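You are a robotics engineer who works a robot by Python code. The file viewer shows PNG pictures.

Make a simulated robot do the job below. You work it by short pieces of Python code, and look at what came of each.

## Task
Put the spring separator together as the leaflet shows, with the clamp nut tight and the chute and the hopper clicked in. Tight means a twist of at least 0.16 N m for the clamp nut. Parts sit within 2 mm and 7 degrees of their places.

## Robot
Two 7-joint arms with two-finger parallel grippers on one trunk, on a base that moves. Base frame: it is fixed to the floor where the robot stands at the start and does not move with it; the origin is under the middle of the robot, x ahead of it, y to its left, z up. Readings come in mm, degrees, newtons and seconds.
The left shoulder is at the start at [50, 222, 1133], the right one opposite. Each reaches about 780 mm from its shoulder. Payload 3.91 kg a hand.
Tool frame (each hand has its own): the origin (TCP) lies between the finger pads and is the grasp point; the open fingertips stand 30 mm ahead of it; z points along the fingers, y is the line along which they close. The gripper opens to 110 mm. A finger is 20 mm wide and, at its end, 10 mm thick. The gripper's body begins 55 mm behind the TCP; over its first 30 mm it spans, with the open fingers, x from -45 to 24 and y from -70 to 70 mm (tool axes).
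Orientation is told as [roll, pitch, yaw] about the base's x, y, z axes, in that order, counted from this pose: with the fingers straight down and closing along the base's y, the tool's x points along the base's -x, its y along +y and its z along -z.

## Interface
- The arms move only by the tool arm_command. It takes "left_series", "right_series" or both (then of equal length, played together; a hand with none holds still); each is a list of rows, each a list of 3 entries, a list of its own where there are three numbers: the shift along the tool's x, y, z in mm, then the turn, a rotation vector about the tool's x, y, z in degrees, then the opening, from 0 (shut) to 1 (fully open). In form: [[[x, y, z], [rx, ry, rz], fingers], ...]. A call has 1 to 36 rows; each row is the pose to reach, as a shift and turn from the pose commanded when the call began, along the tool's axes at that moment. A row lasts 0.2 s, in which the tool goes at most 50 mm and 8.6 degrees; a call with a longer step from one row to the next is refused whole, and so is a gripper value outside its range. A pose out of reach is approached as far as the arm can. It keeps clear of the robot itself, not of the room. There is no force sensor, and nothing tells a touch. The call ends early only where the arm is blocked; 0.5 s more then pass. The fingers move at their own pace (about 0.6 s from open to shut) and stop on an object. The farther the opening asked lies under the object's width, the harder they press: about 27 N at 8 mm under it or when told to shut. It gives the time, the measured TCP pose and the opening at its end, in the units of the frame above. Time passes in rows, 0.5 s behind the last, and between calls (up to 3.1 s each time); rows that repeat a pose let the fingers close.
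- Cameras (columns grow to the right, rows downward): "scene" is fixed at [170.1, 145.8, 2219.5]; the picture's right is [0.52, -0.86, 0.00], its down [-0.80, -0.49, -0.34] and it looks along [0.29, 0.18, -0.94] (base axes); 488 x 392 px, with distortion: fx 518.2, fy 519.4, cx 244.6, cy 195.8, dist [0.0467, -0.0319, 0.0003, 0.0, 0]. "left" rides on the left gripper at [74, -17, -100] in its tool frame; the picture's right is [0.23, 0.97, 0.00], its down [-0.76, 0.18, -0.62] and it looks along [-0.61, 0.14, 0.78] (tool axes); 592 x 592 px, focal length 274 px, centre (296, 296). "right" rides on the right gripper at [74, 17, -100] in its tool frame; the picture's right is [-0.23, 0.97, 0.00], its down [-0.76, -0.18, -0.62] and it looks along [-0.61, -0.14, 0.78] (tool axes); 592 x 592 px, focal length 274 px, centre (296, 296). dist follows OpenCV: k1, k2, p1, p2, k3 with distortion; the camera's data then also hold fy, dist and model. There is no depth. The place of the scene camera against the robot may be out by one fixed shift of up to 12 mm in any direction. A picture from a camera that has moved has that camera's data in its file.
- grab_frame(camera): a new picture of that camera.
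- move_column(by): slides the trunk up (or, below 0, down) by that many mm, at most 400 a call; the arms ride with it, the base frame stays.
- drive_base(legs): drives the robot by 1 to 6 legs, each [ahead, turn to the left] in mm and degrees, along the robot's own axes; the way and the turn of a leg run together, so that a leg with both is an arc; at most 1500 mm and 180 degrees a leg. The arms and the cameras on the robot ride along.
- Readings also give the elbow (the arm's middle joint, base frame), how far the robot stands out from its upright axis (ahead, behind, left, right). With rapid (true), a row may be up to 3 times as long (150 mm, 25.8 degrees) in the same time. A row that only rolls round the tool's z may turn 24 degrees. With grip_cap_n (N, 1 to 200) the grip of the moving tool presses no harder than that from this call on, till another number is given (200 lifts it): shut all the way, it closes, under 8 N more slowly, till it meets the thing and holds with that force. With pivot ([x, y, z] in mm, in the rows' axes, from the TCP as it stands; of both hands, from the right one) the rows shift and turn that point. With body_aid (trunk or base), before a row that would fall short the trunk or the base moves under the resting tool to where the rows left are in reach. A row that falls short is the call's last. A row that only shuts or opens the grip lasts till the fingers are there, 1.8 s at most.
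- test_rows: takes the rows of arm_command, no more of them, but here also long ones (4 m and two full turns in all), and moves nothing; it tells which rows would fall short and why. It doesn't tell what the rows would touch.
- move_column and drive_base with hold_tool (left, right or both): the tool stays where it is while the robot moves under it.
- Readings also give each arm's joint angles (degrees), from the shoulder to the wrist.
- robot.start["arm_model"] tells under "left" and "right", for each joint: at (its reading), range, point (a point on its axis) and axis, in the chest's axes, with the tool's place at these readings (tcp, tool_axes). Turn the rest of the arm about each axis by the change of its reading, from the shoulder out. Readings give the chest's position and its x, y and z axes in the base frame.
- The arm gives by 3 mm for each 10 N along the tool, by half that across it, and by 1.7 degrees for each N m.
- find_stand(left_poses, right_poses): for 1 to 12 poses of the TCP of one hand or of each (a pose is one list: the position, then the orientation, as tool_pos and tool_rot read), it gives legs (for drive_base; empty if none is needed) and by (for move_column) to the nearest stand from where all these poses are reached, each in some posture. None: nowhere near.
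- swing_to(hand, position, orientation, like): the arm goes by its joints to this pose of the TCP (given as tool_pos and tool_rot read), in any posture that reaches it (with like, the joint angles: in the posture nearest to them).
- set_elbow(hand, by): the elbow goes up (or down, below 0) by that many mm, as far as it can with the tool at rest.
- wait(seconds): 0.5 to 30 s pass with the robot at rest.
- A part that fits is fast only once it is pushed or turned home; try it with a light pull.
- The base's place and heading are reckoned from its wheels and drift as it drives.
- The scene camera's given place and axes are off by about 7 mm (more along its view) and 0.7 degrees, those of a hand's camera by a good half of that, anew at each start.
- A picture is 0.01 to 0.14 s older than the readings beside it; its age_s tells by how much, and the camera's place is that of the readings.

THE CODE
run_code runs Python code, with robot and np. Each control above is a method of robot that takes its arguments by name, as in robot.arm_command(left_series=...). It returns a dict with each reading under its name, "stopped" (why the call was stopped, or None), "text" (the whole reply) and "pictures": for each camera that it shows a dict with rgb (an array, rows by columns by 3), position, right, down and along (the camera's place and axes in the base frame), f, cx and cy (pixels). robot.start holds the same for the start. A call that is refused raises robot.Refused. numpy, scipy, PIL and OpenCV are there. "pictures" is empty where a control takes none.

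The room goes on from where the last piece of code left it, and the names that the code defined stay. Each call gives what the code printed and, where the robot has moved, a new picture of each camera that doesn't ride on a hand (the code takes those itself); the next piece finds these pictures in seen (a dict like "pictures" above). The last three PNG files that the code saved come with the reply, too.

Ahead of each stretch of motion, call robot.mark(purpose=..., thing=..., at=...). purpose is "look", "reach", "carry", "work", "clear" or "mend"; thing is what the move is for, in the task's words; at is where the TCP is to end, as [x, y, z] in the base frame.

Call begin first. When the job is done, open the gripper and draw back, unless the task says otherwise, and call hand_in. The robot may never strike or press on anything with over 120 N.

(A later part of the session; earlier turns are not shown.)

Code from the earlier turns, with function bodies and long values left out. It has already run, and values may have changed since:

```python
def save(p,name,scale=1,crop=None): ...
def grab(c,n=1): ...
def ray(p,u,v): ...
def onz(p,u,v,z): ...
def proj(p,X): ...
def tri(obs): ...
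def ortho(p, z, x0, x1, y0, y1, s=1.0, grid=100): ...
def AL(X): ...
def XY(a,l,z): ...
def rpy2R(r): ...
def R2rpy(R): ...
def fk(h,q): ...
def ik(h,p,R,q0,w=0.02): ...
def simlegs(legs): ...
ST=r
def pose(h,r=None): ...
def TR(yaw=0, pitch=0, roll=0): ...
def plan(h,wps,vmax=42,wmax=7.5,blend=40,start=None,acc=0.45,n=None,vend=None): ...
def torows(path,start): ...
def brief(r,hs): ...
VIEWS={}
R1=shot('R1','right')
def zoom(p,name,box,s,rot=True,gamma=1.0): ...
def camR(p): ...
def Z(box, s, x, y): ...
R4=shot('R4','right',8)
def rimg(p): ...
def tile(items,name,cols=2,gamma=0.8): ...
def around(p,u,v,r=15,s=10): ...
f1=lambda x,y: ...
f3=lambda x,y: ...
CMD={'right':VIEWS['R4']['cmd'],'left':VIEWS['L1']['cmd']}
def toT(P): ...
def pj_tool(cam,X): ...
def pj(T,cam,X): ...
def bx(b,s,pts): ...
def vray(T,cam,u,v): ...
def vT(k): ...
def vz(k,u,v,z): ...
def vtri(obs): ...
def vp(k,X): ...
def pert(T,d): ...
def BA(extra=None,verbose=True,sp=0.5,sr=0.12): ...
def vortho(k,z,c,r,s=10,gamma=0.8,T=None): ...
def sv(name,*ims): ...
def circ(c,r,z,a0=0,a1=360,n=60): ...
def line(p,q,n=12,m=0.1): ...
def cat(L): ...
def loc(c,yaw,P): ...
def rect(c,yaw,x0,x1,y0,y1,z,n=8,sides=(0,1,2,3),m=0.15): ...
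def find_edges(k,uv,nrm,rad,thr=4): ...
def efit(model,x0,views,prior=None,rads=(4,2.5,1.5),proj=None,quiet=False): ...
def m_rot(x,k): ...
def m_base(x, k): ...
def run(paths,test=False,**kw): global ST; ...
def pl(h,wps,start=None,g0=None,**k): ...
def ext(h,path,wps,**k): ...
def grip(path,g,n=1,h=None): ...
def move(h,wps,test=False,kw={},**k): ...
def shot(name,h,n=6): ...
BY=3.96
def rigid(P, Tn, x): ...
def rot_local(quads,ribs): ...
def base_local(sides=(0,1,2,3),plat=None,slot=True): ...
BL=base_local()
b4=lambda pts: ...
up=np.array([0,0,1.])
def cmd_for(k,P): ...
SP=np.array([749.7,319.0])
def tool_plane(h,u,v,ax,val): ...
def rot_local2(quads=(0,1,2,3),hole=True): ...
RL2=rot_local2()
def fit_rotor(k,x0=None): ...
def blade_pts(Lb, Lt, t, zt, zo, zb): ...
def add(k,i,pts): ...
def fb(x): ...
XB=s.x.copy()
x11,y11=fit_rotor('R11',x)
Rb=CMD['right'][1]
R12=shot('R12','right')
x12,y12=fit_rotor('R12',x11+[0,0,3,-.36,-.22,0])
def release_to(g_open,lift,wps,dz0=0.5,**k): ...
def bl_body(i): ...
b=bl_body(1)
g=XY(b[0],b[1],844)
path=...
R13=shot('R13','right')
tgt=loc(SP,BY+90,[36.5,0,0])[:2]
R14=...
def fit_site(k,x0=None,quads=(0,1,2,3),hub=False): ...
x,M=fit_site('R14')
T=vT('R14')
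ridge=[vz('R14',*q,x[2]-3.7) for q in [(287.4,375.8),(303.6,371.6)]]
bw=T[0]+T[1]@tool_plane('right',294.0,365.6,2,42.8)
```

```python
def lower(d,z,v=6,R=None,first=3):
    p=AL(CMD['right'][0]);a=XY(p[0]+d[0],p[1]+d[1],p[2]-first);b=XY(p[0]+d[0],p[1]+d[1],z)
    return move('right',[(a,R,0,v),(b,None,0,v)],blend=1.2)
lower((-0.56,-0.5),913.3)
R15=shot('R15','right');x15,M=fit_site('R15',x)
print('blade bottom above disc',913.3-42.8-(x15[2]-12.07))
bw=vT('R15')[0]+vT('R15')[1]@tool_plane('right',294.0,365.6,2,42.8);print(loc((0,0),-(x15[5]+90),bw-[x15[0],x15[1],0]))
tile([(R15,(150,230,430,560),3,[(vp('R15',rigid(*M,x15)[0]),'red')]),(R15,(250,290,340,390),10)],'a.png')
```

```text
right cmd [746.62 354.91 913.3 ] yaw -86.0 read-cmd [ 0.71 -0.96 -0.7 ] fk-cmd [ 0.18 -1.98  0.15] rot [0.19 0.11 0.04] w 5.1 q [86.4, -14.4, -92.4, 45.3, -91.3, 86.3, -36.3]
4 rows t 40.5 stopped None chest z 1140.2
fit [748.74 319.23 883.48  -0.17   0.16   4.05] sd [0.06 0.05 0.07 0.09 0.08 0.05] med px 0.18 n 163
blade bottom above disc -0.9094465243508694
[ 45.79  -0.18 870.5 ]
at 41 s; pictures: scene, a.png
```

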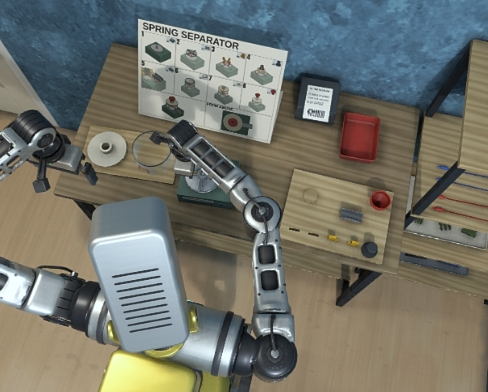

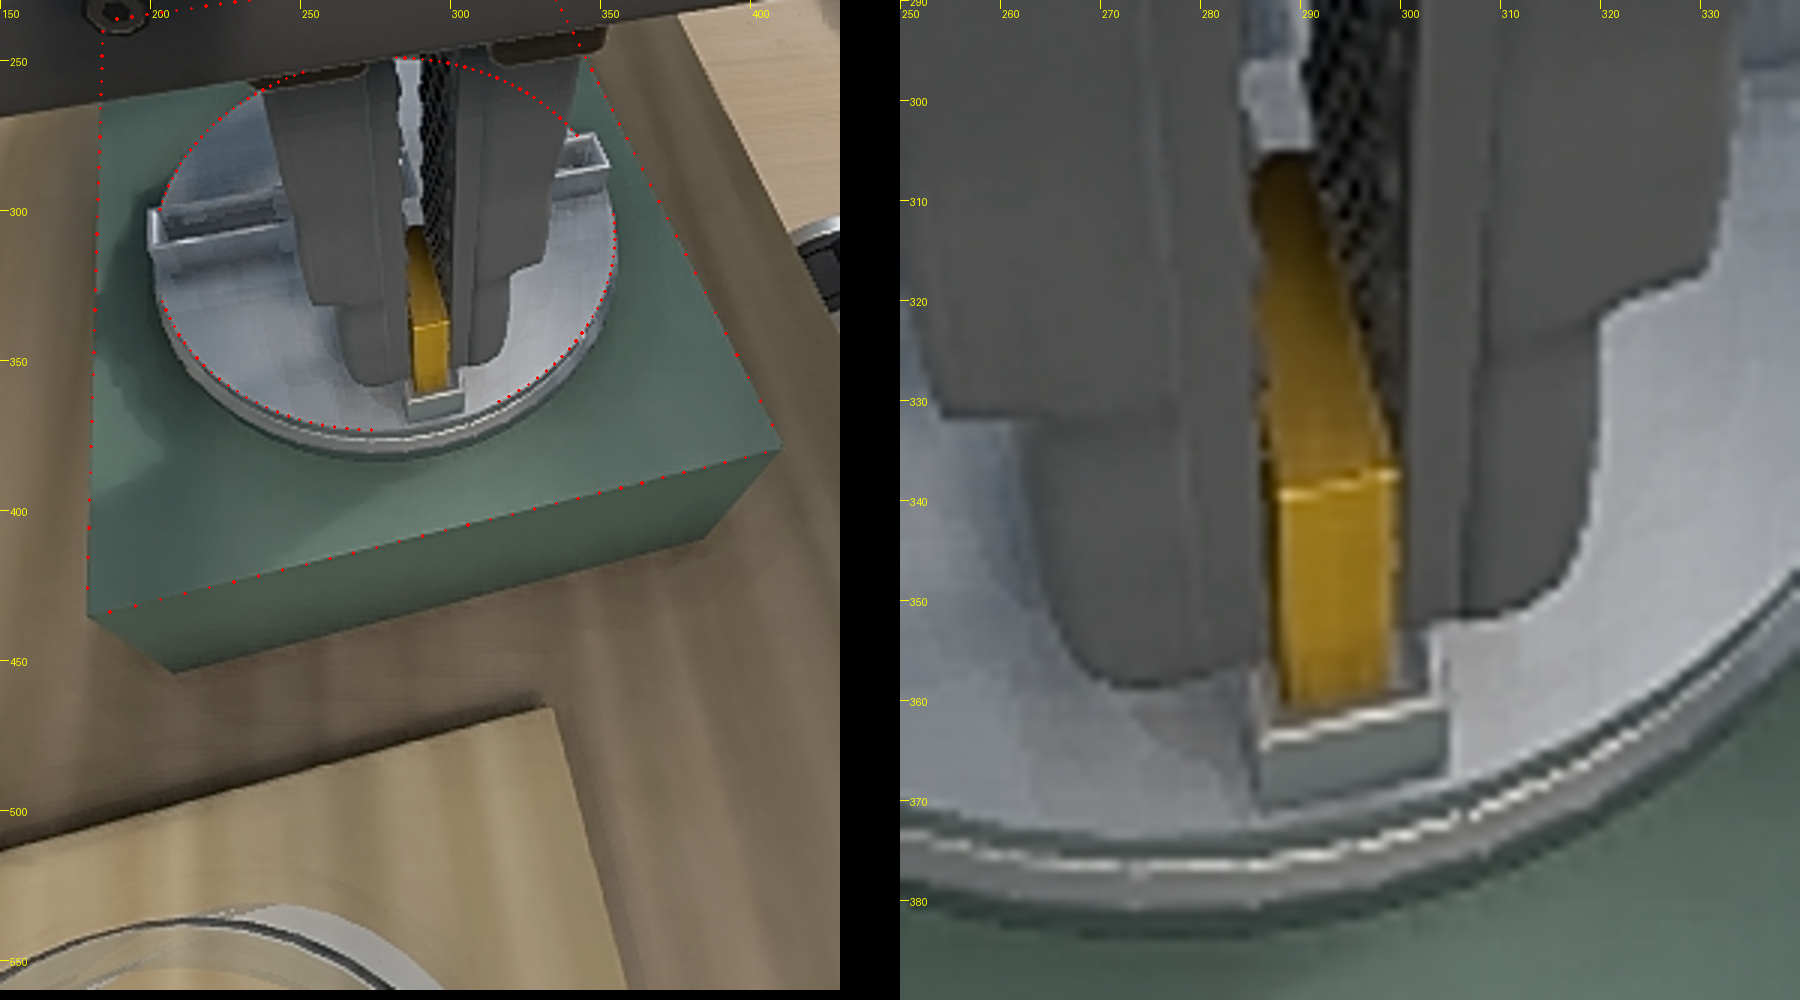

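```python
def next_blade(i,slot,psi,name,yawg):
    b=bl_body(i);g=XY(b[0],b[1],844);p0=CMD['right'][0]
    robot.mark(purpose='clear',thing='blade %d'%i,at=(p0+45*up).tolist())
    run({'right':[(p0+0.3*up,CMD['right'][1],0.2)]})
    robot.mark(purpose='reach',thing='blade %d'%(i+1),at=g.tolist())
    path=pl('right',[(p0+25*up,None,0.2,25),(p0+62*up,None,0.2),(g+95*up+XY(2,15,0),TR(yawg),0.2),(g+20*up,None,0.2),(g,None,0.18,12)],blend=28)
    run({'right':grip(path,0,2)})
    shot(name+'g','right')
    tgt=loc(SP+[-0.5,0],4.15+slot,[36.4,0,0])[:2]
    if not 2<ST['right_gripper_width']<7: print('no grip');return
    robot.mark(purpose='carry',thing='blade %d'%(i+1),at=XY(*tgt,914).tolist())
    move('right',[(g+25*up,None,0,18),(g+118*up,None,0),(XY(tgt[0],tgt[1]-8,968),TR(psi),0),(XY(*tgt,930),None,0,20)],blend=30)
    p=shot(name,'right');tile([(p,(150,230,430,560),3),(p,(250,295,340,395),10)],'a.png')
next_blade(2,180,4.15,'R16',-91.4)
```

```text
right cmd [746.62 354.91 913.6 ] yaw -86.0 read-cmd [ 0.74 -0.86 -1.  ] fk-cmd [ 0.28 -1.93 -0.21] rot [0.19 0.11 0.04] w 22.0 q [86.4, -14.4, -92.4, 45.3, -91.3, 86.3, -36.3]
1 rows t 41.1 stopped None chest z 1140.2
right cmd [667.54 -76.83 844.  ] yaw -91.4 read-cmd [ 0.46 -1.37 -0.4 ] fk-cmd [-0.08 -0.98 -0.15] rot [ 0.   0.  -0.1] w 5.4 q [79.6, 63.3, -96.6, 99.9, -97.5, 75.2, -52.7]
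19 rows t 45.5 stopped None chest z 1139.5
right cmd [712.9  316.37 930.  ] yaw 4.1 read-cmd [-0.11 -1.11 -0.1 ] fk-cmd [-0.15 -0.37 -0.74] rot [ 0.02 -0.3  -0.05] w 5.4 q [88.0, -1.5, -91.3, 69.3, -91.7, 88.0, -115.3]
21 rows t 50.2 stopped None chest z 1140.0
at 50 s; pictures: scene, a.png
```

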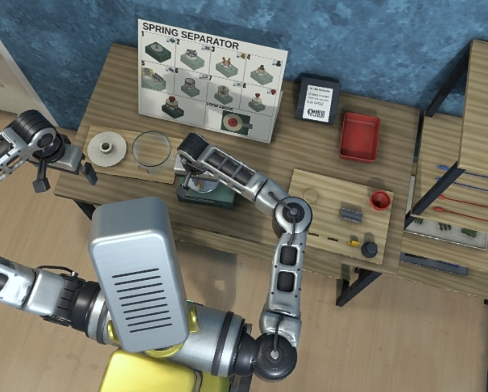

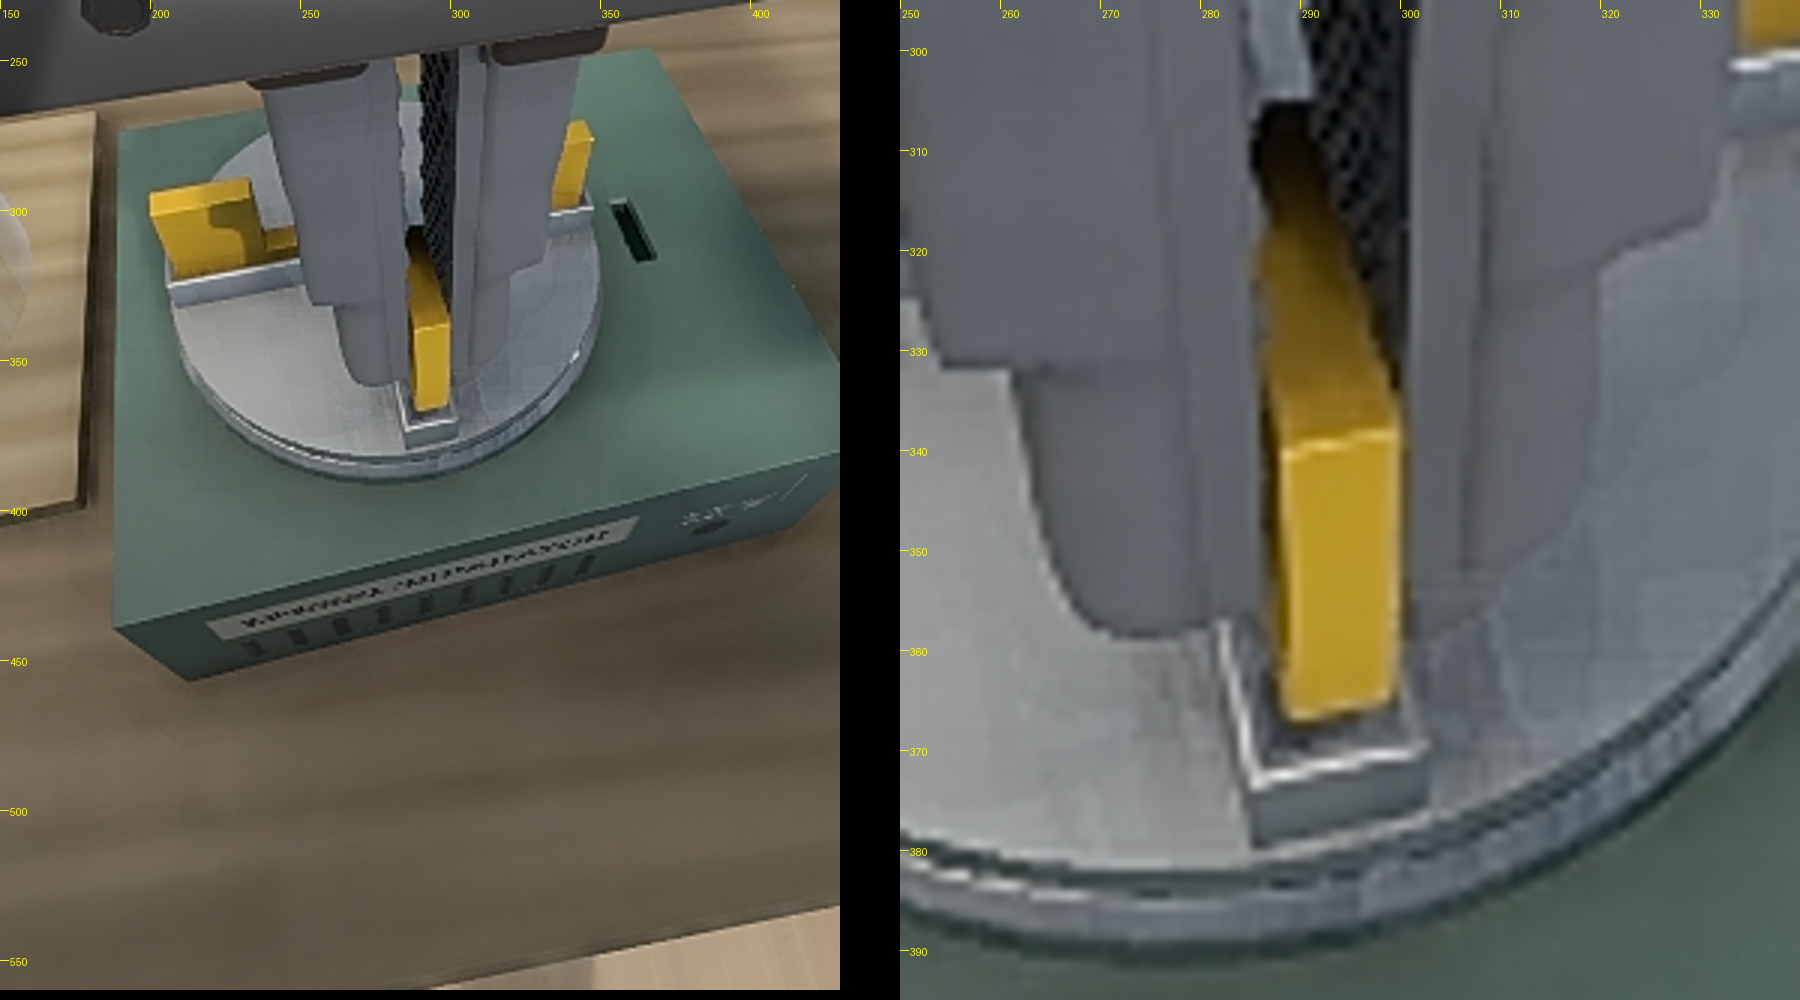

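```python
x,M=fit_site('R16',[749.3,319.5,883.4,0,0,4.15]);T=vT('R16')
for zb in (42.3,43.3): print('top',tool_plane('right',294.0,339.0,2,zb-29.5),'far',tool_plane('right',288.2,305.0,2,zb-29.5),'bot',tool_plane('right',294.0,366.7,2,zb))
sf=lambda q,x,s:loc((0,0),-(x[5]+s),q-[x[0],x[1],0])
print([sf(vz('R16',*q,x[2]-3.7),x,180) for q in [(285.6,373.0),(302.0,369.4)]])
bw=T[0]+T[1]@tool_plane('right',294.0,366.7,2,43.0);print(sf(bw,x,180))
tile([(VIEWS['R16'],(150,230,450,480),5,[(vp('R16',rigid(*M,x)[0]),'red')])],'a.png')
```

```text
fit [749.95 319.2  884.32  -0.04   0.22   4.24] sd [0.04 0.05 0.08 0.06 0.08 0.05] med px 0.13 n 181
top [10.27 -0.31 12.8 ] far [-9.74 -1.8  12.8 ] bot [10.9  -0.04 42.3 ]
top [ 9.72 -0.43 13.8 ] far [-10.46  -1.94  13.8 ] bot [10.47 -0.14 43.3 ]
[array([ 47.63,  -4.73, 880.62]), array([ 47.65,   4.9 , 880.62])]
[ 47.77   0.18 887.  ]
at 50 s; pictures: a.png
```

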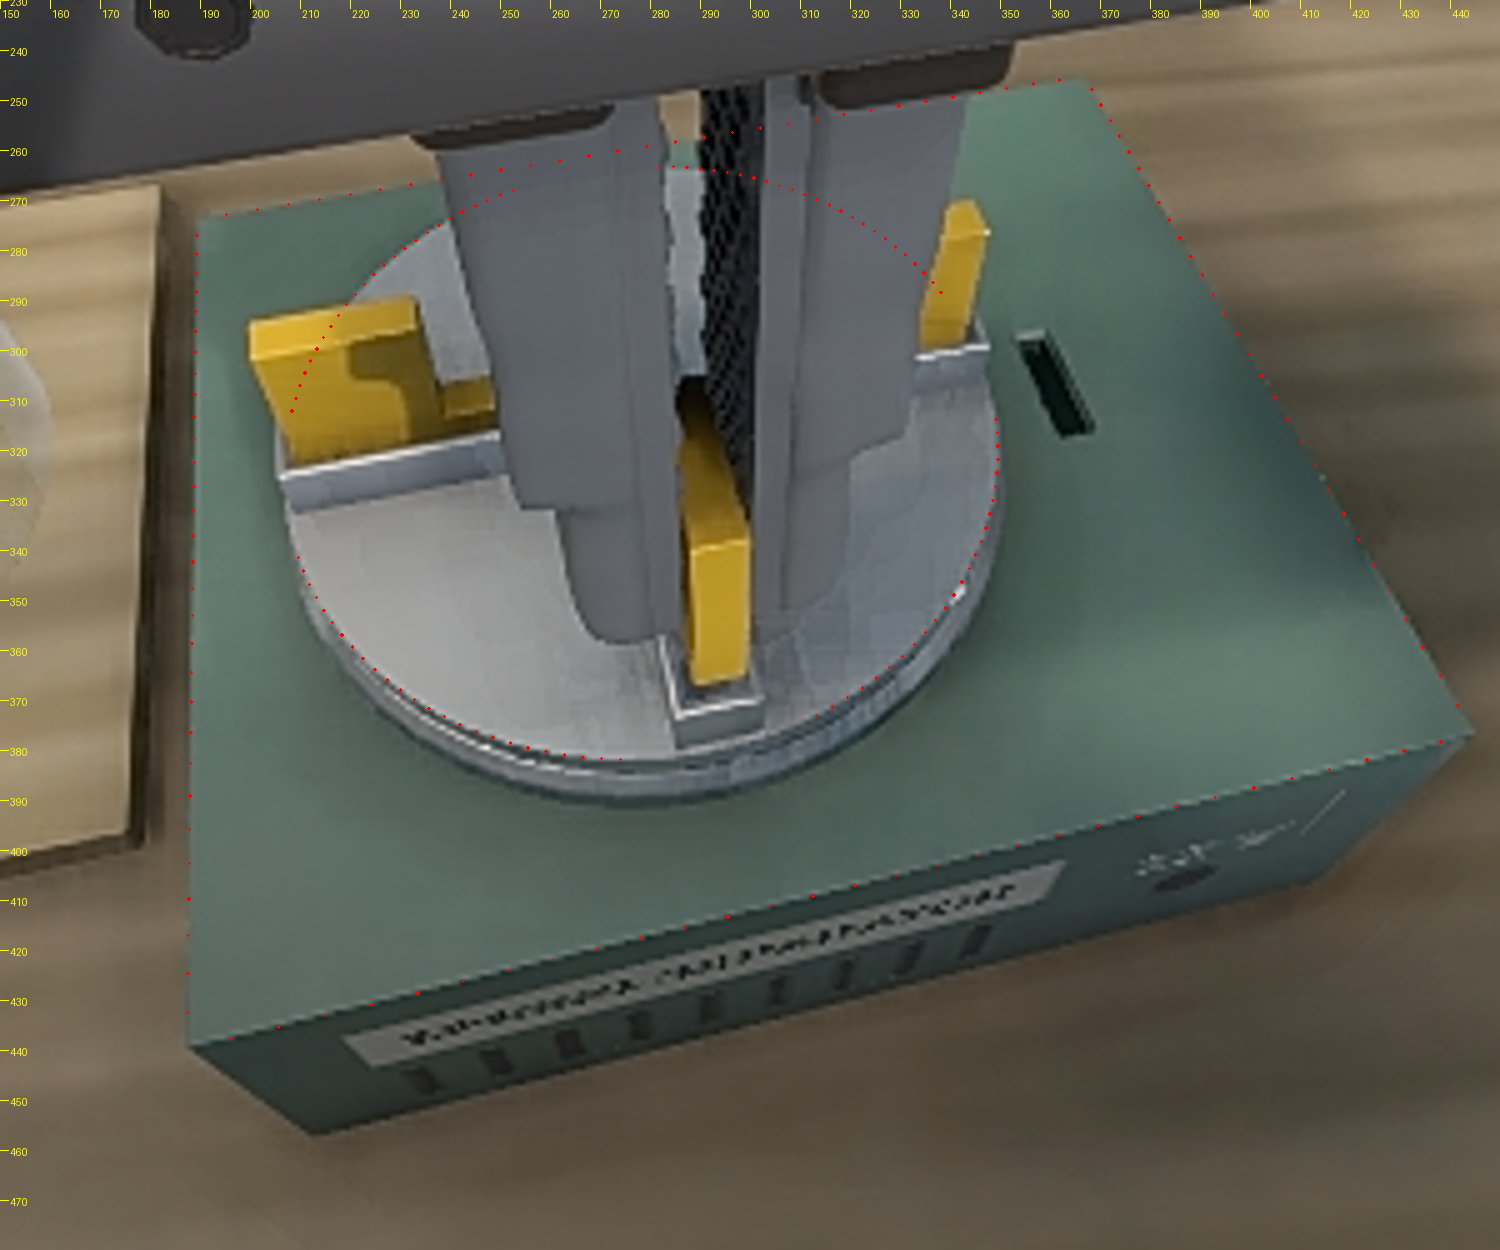

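```python
lower((1.8,0.2),913.4)
R17=shot('R17','right');x17,M=fit_site('R17',x)
print('blade bottom above disc',913.4-43-(x17[2]-12.07))
bw=vT('R17')[0]+vT('R17')[1]@tool_plane('right',294.0,366.7,2,43);print(sf(bw,x17,180))
tile([(R17,(150,230,430,560),3,[(vp('R17',rigid(*M,x17)[0]),'red')]),(R17,(250,290,340,390),10)],'a.png')
```

```text
right cmd [714.7  316.57 913.4 ] yaw 4.1 read-cmd [-0.38 -0.12 -0.1 ] fk-cmd [ 0.58 -0.41  0.83] rot [ 0.02 -0.3  -0.05] w 5.4 q [86.6, -1.9, -92.3, 68.1, -92.6, 86.6, -115.9]
5 rows t 51.5 stopped None chest z 1140.0
fit [749.53 319.11 883.01  -0.14   0.42   4.35] sd [0.06 0.05 0.08 0.06 0.09 0.05] med px 0.22 n 186
blade bottom above disc -0.5440119358938773
[ 45.52  -0.03 870.4 ]
at 52 s; pictures: scene, a.png
```

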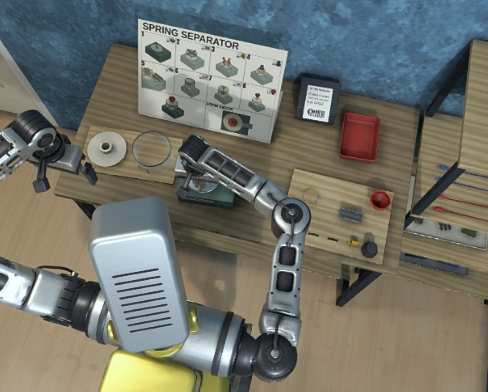

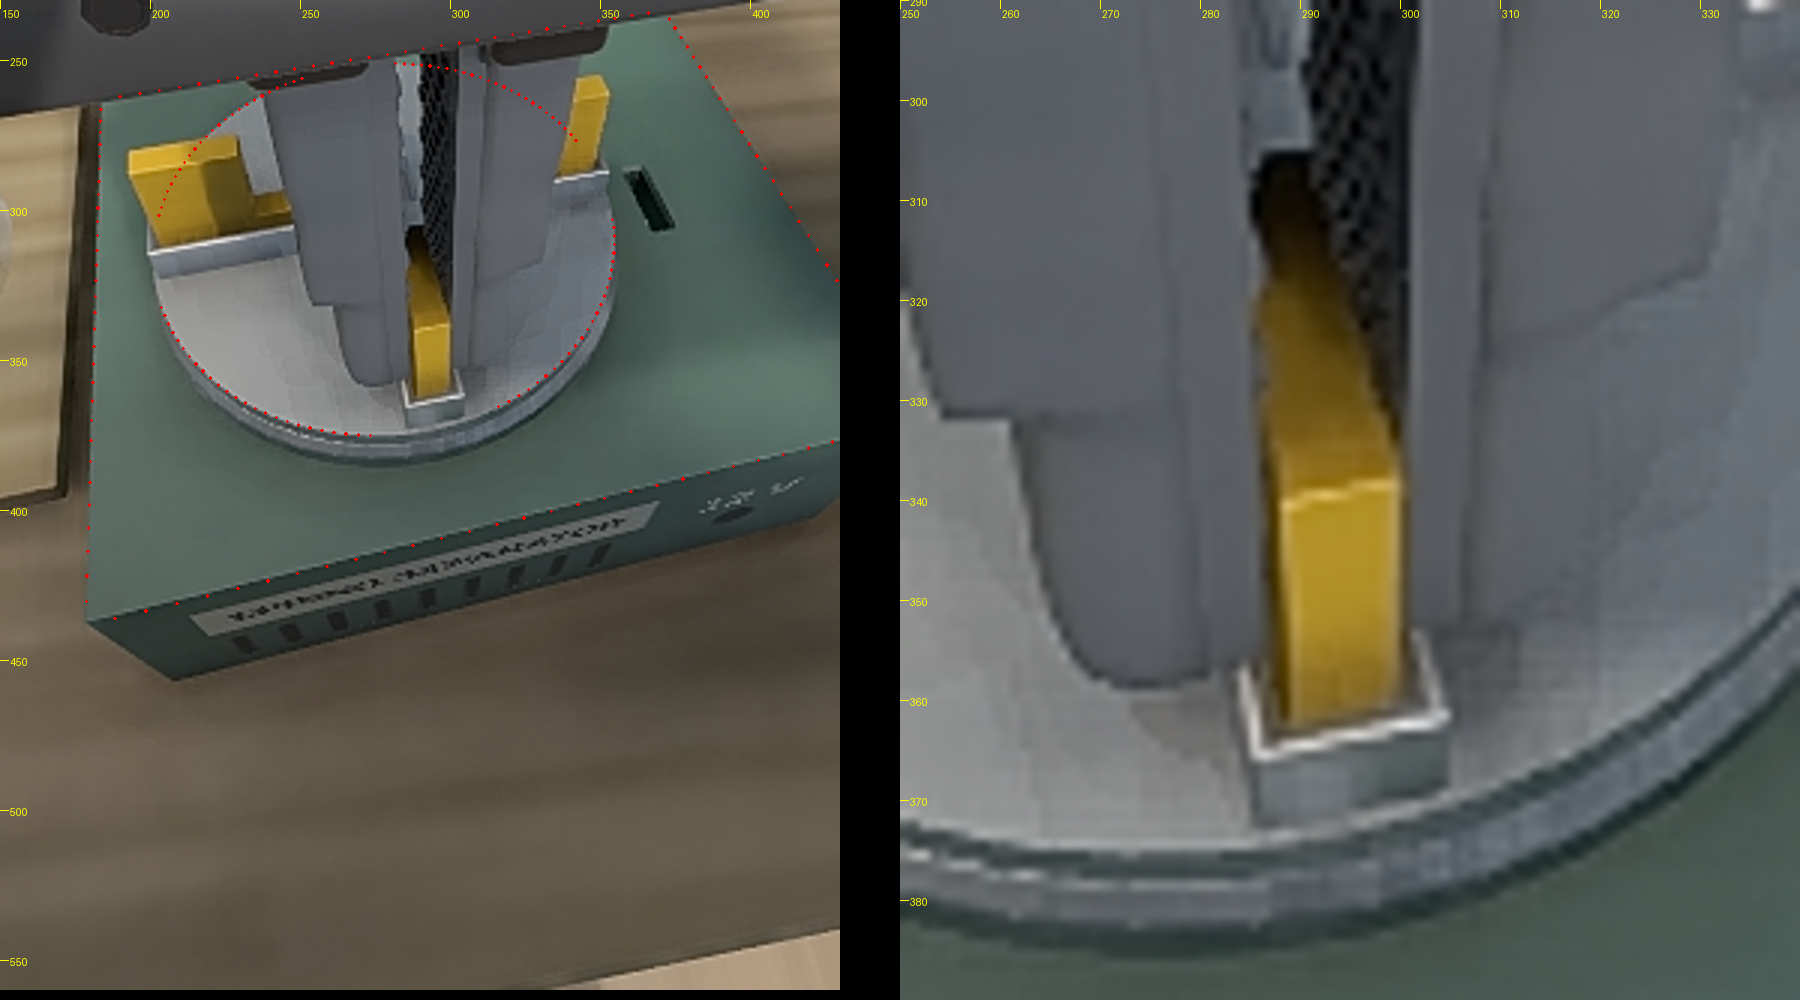

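```python
next_blade(3,0,4.15,'R18',-91.3)
tile([(VIEWS['R18g'],(0,230,592,592),3)],'b.png')
```

```text
right cmd [714.7  316.57 913.7 ] yaw 4.1 read-cmd [-0.29  0.48  0.4 ] fk-cmd [-0.8  -0.21  0.57] rot [ 0.02 -0.3  -0.05] w 22.3 q [86.6, -1.8, -92.3, 68.5, -92.6, 86.6, -115.7]
1 rows t 52.1 stopped None chest z 1140.0
right cmd [ 665.69 -141.81  844.  ] yaw -91.3 read-cmd [-0.17  0.55 -0.6 ] fk-cmd [-0.78  1.09 -0.81] rot [-0.3   0.01 -0.4 ] w 5.0 q [78.2, 68.9, -95.0, 94.5, -95.9, 74.5, -63.9]
23 rows t 57.3 stopped None chest z 1139.9
right cmd [785.5  321.63 930.  ] yaw 4.1 read-cmd [-0.33  0.05  0.7 ] fk-cmd [ 0.46 -0.23  1.12] rot [-0.09 -0.21 -0.05] w 5.0 q [88.7, -14.3, -91.2, 36.0, -90.2, 88.4, -135.9]
21 rows t 61.9 stopped None chest z 1135.7
at 62 s; pictures: scene, a.png, b.png
```

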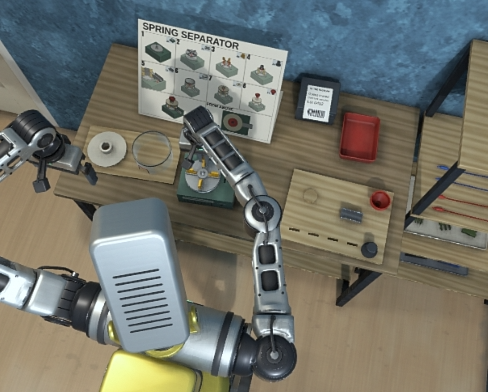

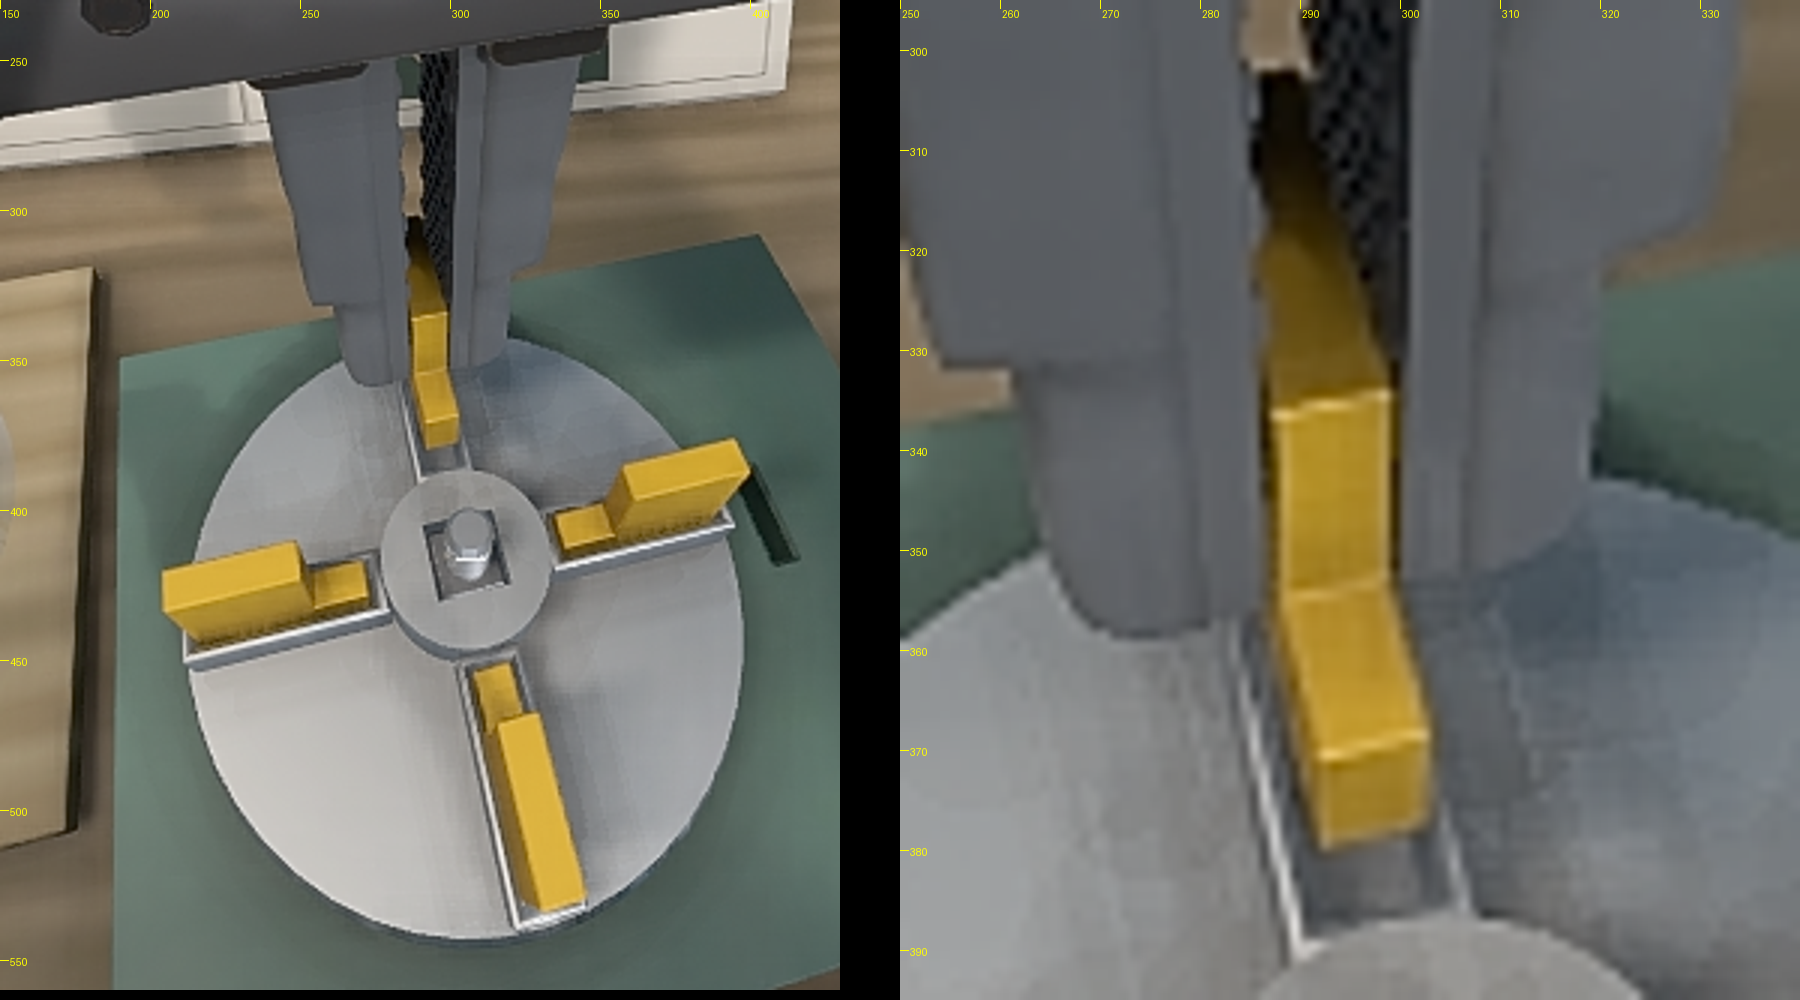

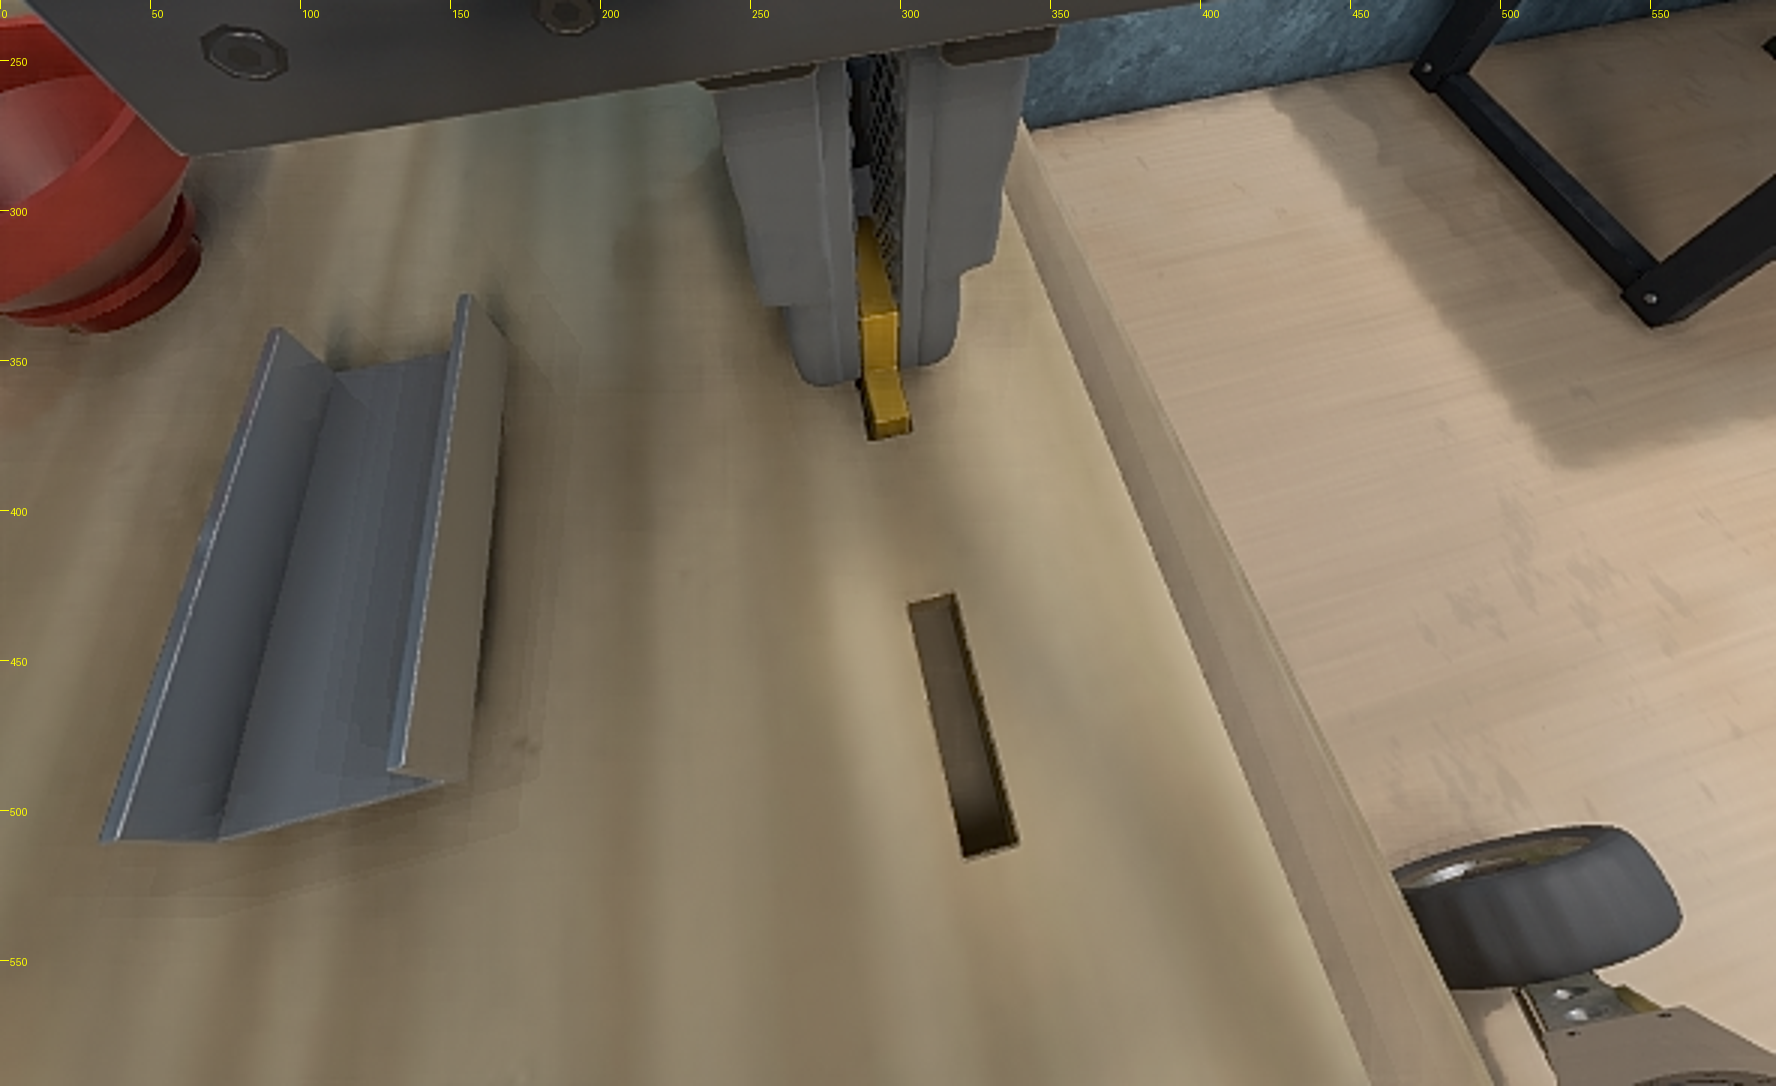

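```python
x,y=fit_rotor('R18',[749.3,319.3,883,0,0,4.15]);x[5]=4.2;T=vT('R18')
for zb in (41.3,42.3): print('top',tool_plane('right',293.2,335.3,2,zb-29.5),'toeroot',tool_plane('right',293.7,353.9,2,zb-11.2),'toe',tool_plane('right',297.3,369.5,2,zb-11.2),'bot',tool_plane('right',297.4,378.8,2,zb))
bw=T[0]+T[1]@tool_plane('right',297.3,369.5,2,31.0);print('toe end',sf(bw,x,0))
R18=VIEWS['R18']
def blade_top(s,r0=26.6,r1=46.0,z=18.0): return rect((0,0),s,r0,r1,-2.65,2.65,z,n=8)
for s in (90,180,270):
    f=efit(lambda v,k:rigid(*rect((0,0),s,v[0]-9.8,v[0]+9.8,v[1]-2.65,v[1]+2.65,v[2],n=8),x),[36.3,0,17.5],['R18'],prior=[1,.5,2],rads=(2.5,1.5))
sv('a.png',vortho('R18',x[2]-1,x[:2],55,12))
```

```text
fit [750.14 318.69 883.18   0.18   0.38   3.97] sd [0.03 0.03 0.07 0.1  0.1  0.87] med px 0.1 n 146
fit [750.63 318.76 859.41   0.16   0.29   4.11] sd [0.05 0.07 0.09 0.11 0.09 0.04] med px 0.11 n 108
top [ 8.82 -0.26 11.8 ] toeroot [ 9.27 -0.3  30.1 ] toe [18.02 -0.17 30.1 ] bot [18.4 -0.2 41.3]
top [ 8.25 -0.38 12.8 ] toeroot [ 8.79 -0.41 31.1 ] toe [17.6  -0.28 31.1 ] bot [18.02 -0.29 42.3 ]
toe end [ 17.85   0.09 899.  ]
fit [35.9   0.38 19.41] sd [0.11 0.17 0.51] med px 0.25 n 35
fit [36.9  -0.98 24.68] sd [0.04 0.06 0.43] med px 0.17 n 35
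fit [35.38 -0.24 18.49] sd [0.2  0.18 0.51] med px 0.13 n 35
at 62 s; pictures: a.png
```

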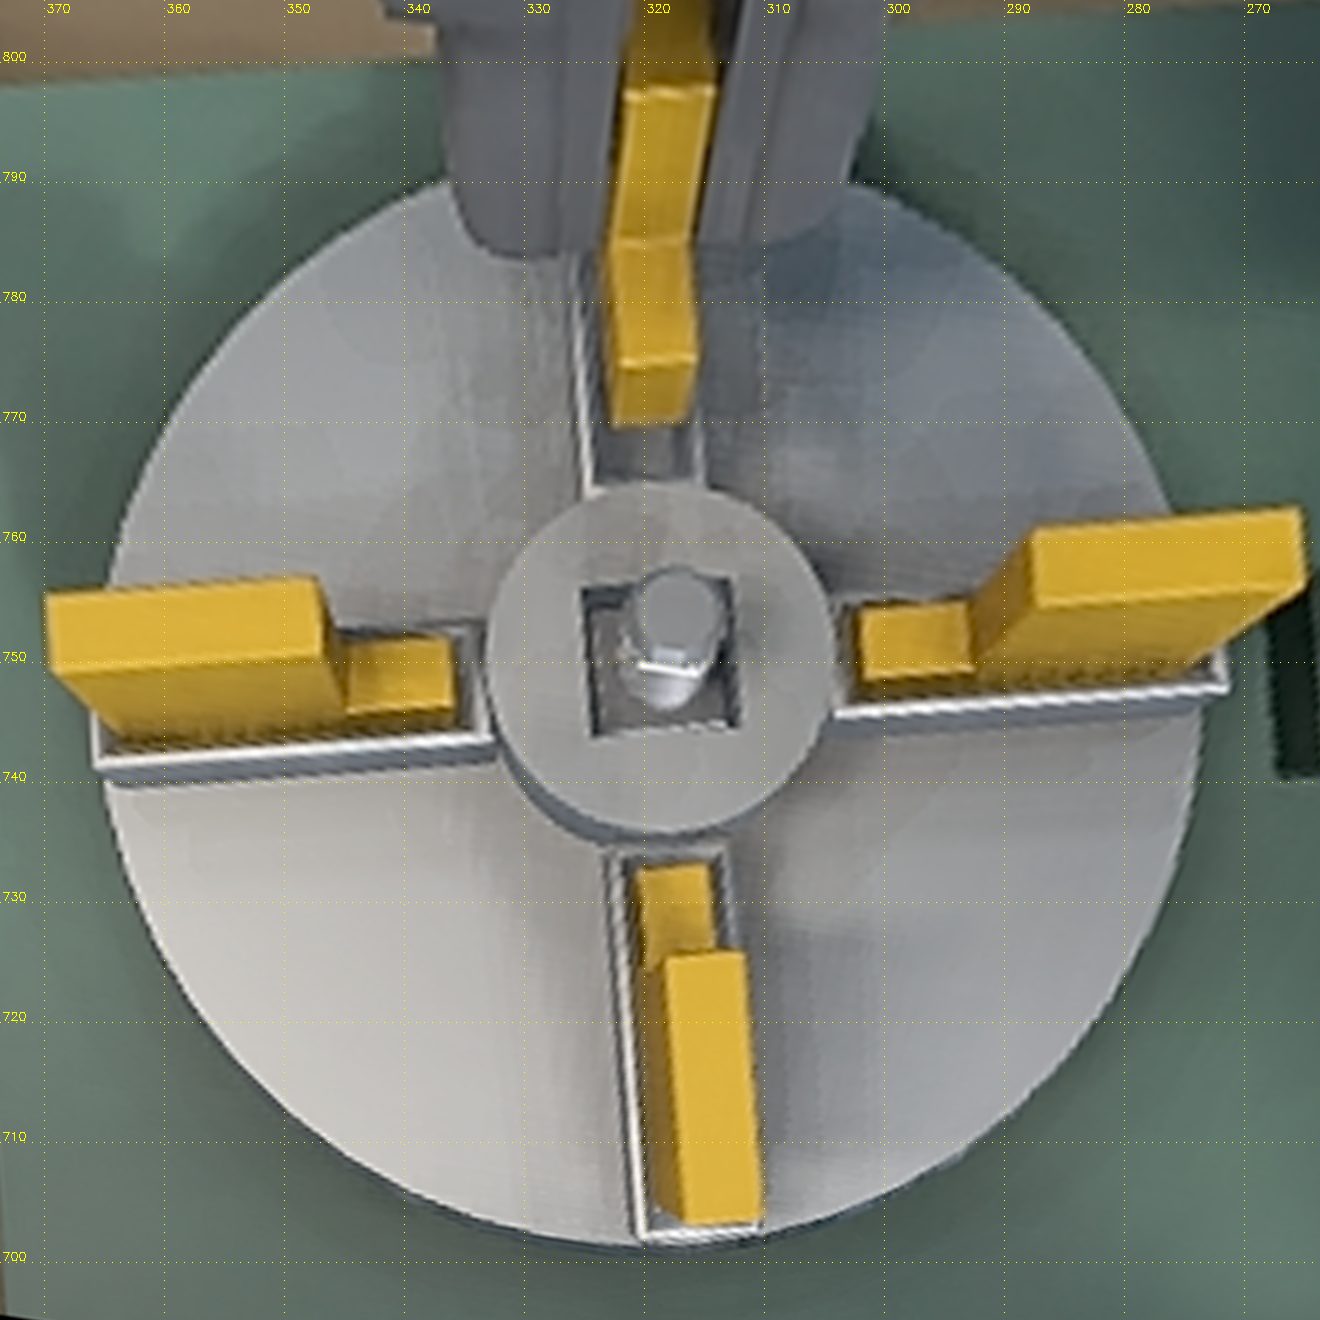

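```python
lower((-0.35,-0.1),911.8)
R19=shot('R19','right');x19,y19=fit_rotor('R19',x)
print('blade bottom above disc',911.8-41.8-(x19[2]-12.07))
tile([(R19,(150,230,430,560),3,[(vp('R19',rigid(*RL2,x19)[0]),'red')]),(R19,(250,295,340,395),10)],'a.png')
tile([(R4,(520,320,592,425),8),(R1,(525,300,575,340),16)],'b.png')
```

```text
right cmd [785.15 321.53 911.8 ] yaw 4.1 read-cmd [0.59 1.64 0.1 ] fk-cmd [ 1.05 -0.93  1.28] rot [-0.07 -0.41 -0.05] w 5.0 q [86.9, -14.2, -92.1, 36.1, -91.1, 86.6, -135.7]
5 rows t 63.1 stopped None chest z 1135.6
fit [749.69 318.73 883.12   0.22   0.5    3.98] sd [0.03 0.03 0.06 0.07 0.09 0.78] med px 0.1 n 147
fit [750.07 318.89 859.55   0.26   0.42   4.24] sd [0.06 0.09 0.1  0.12 0.09 0.05] med px 0.17 n 101
blade bottom above disc -1.0480144066344792
at 63 s; pictures: scene, a.png, b.png
```

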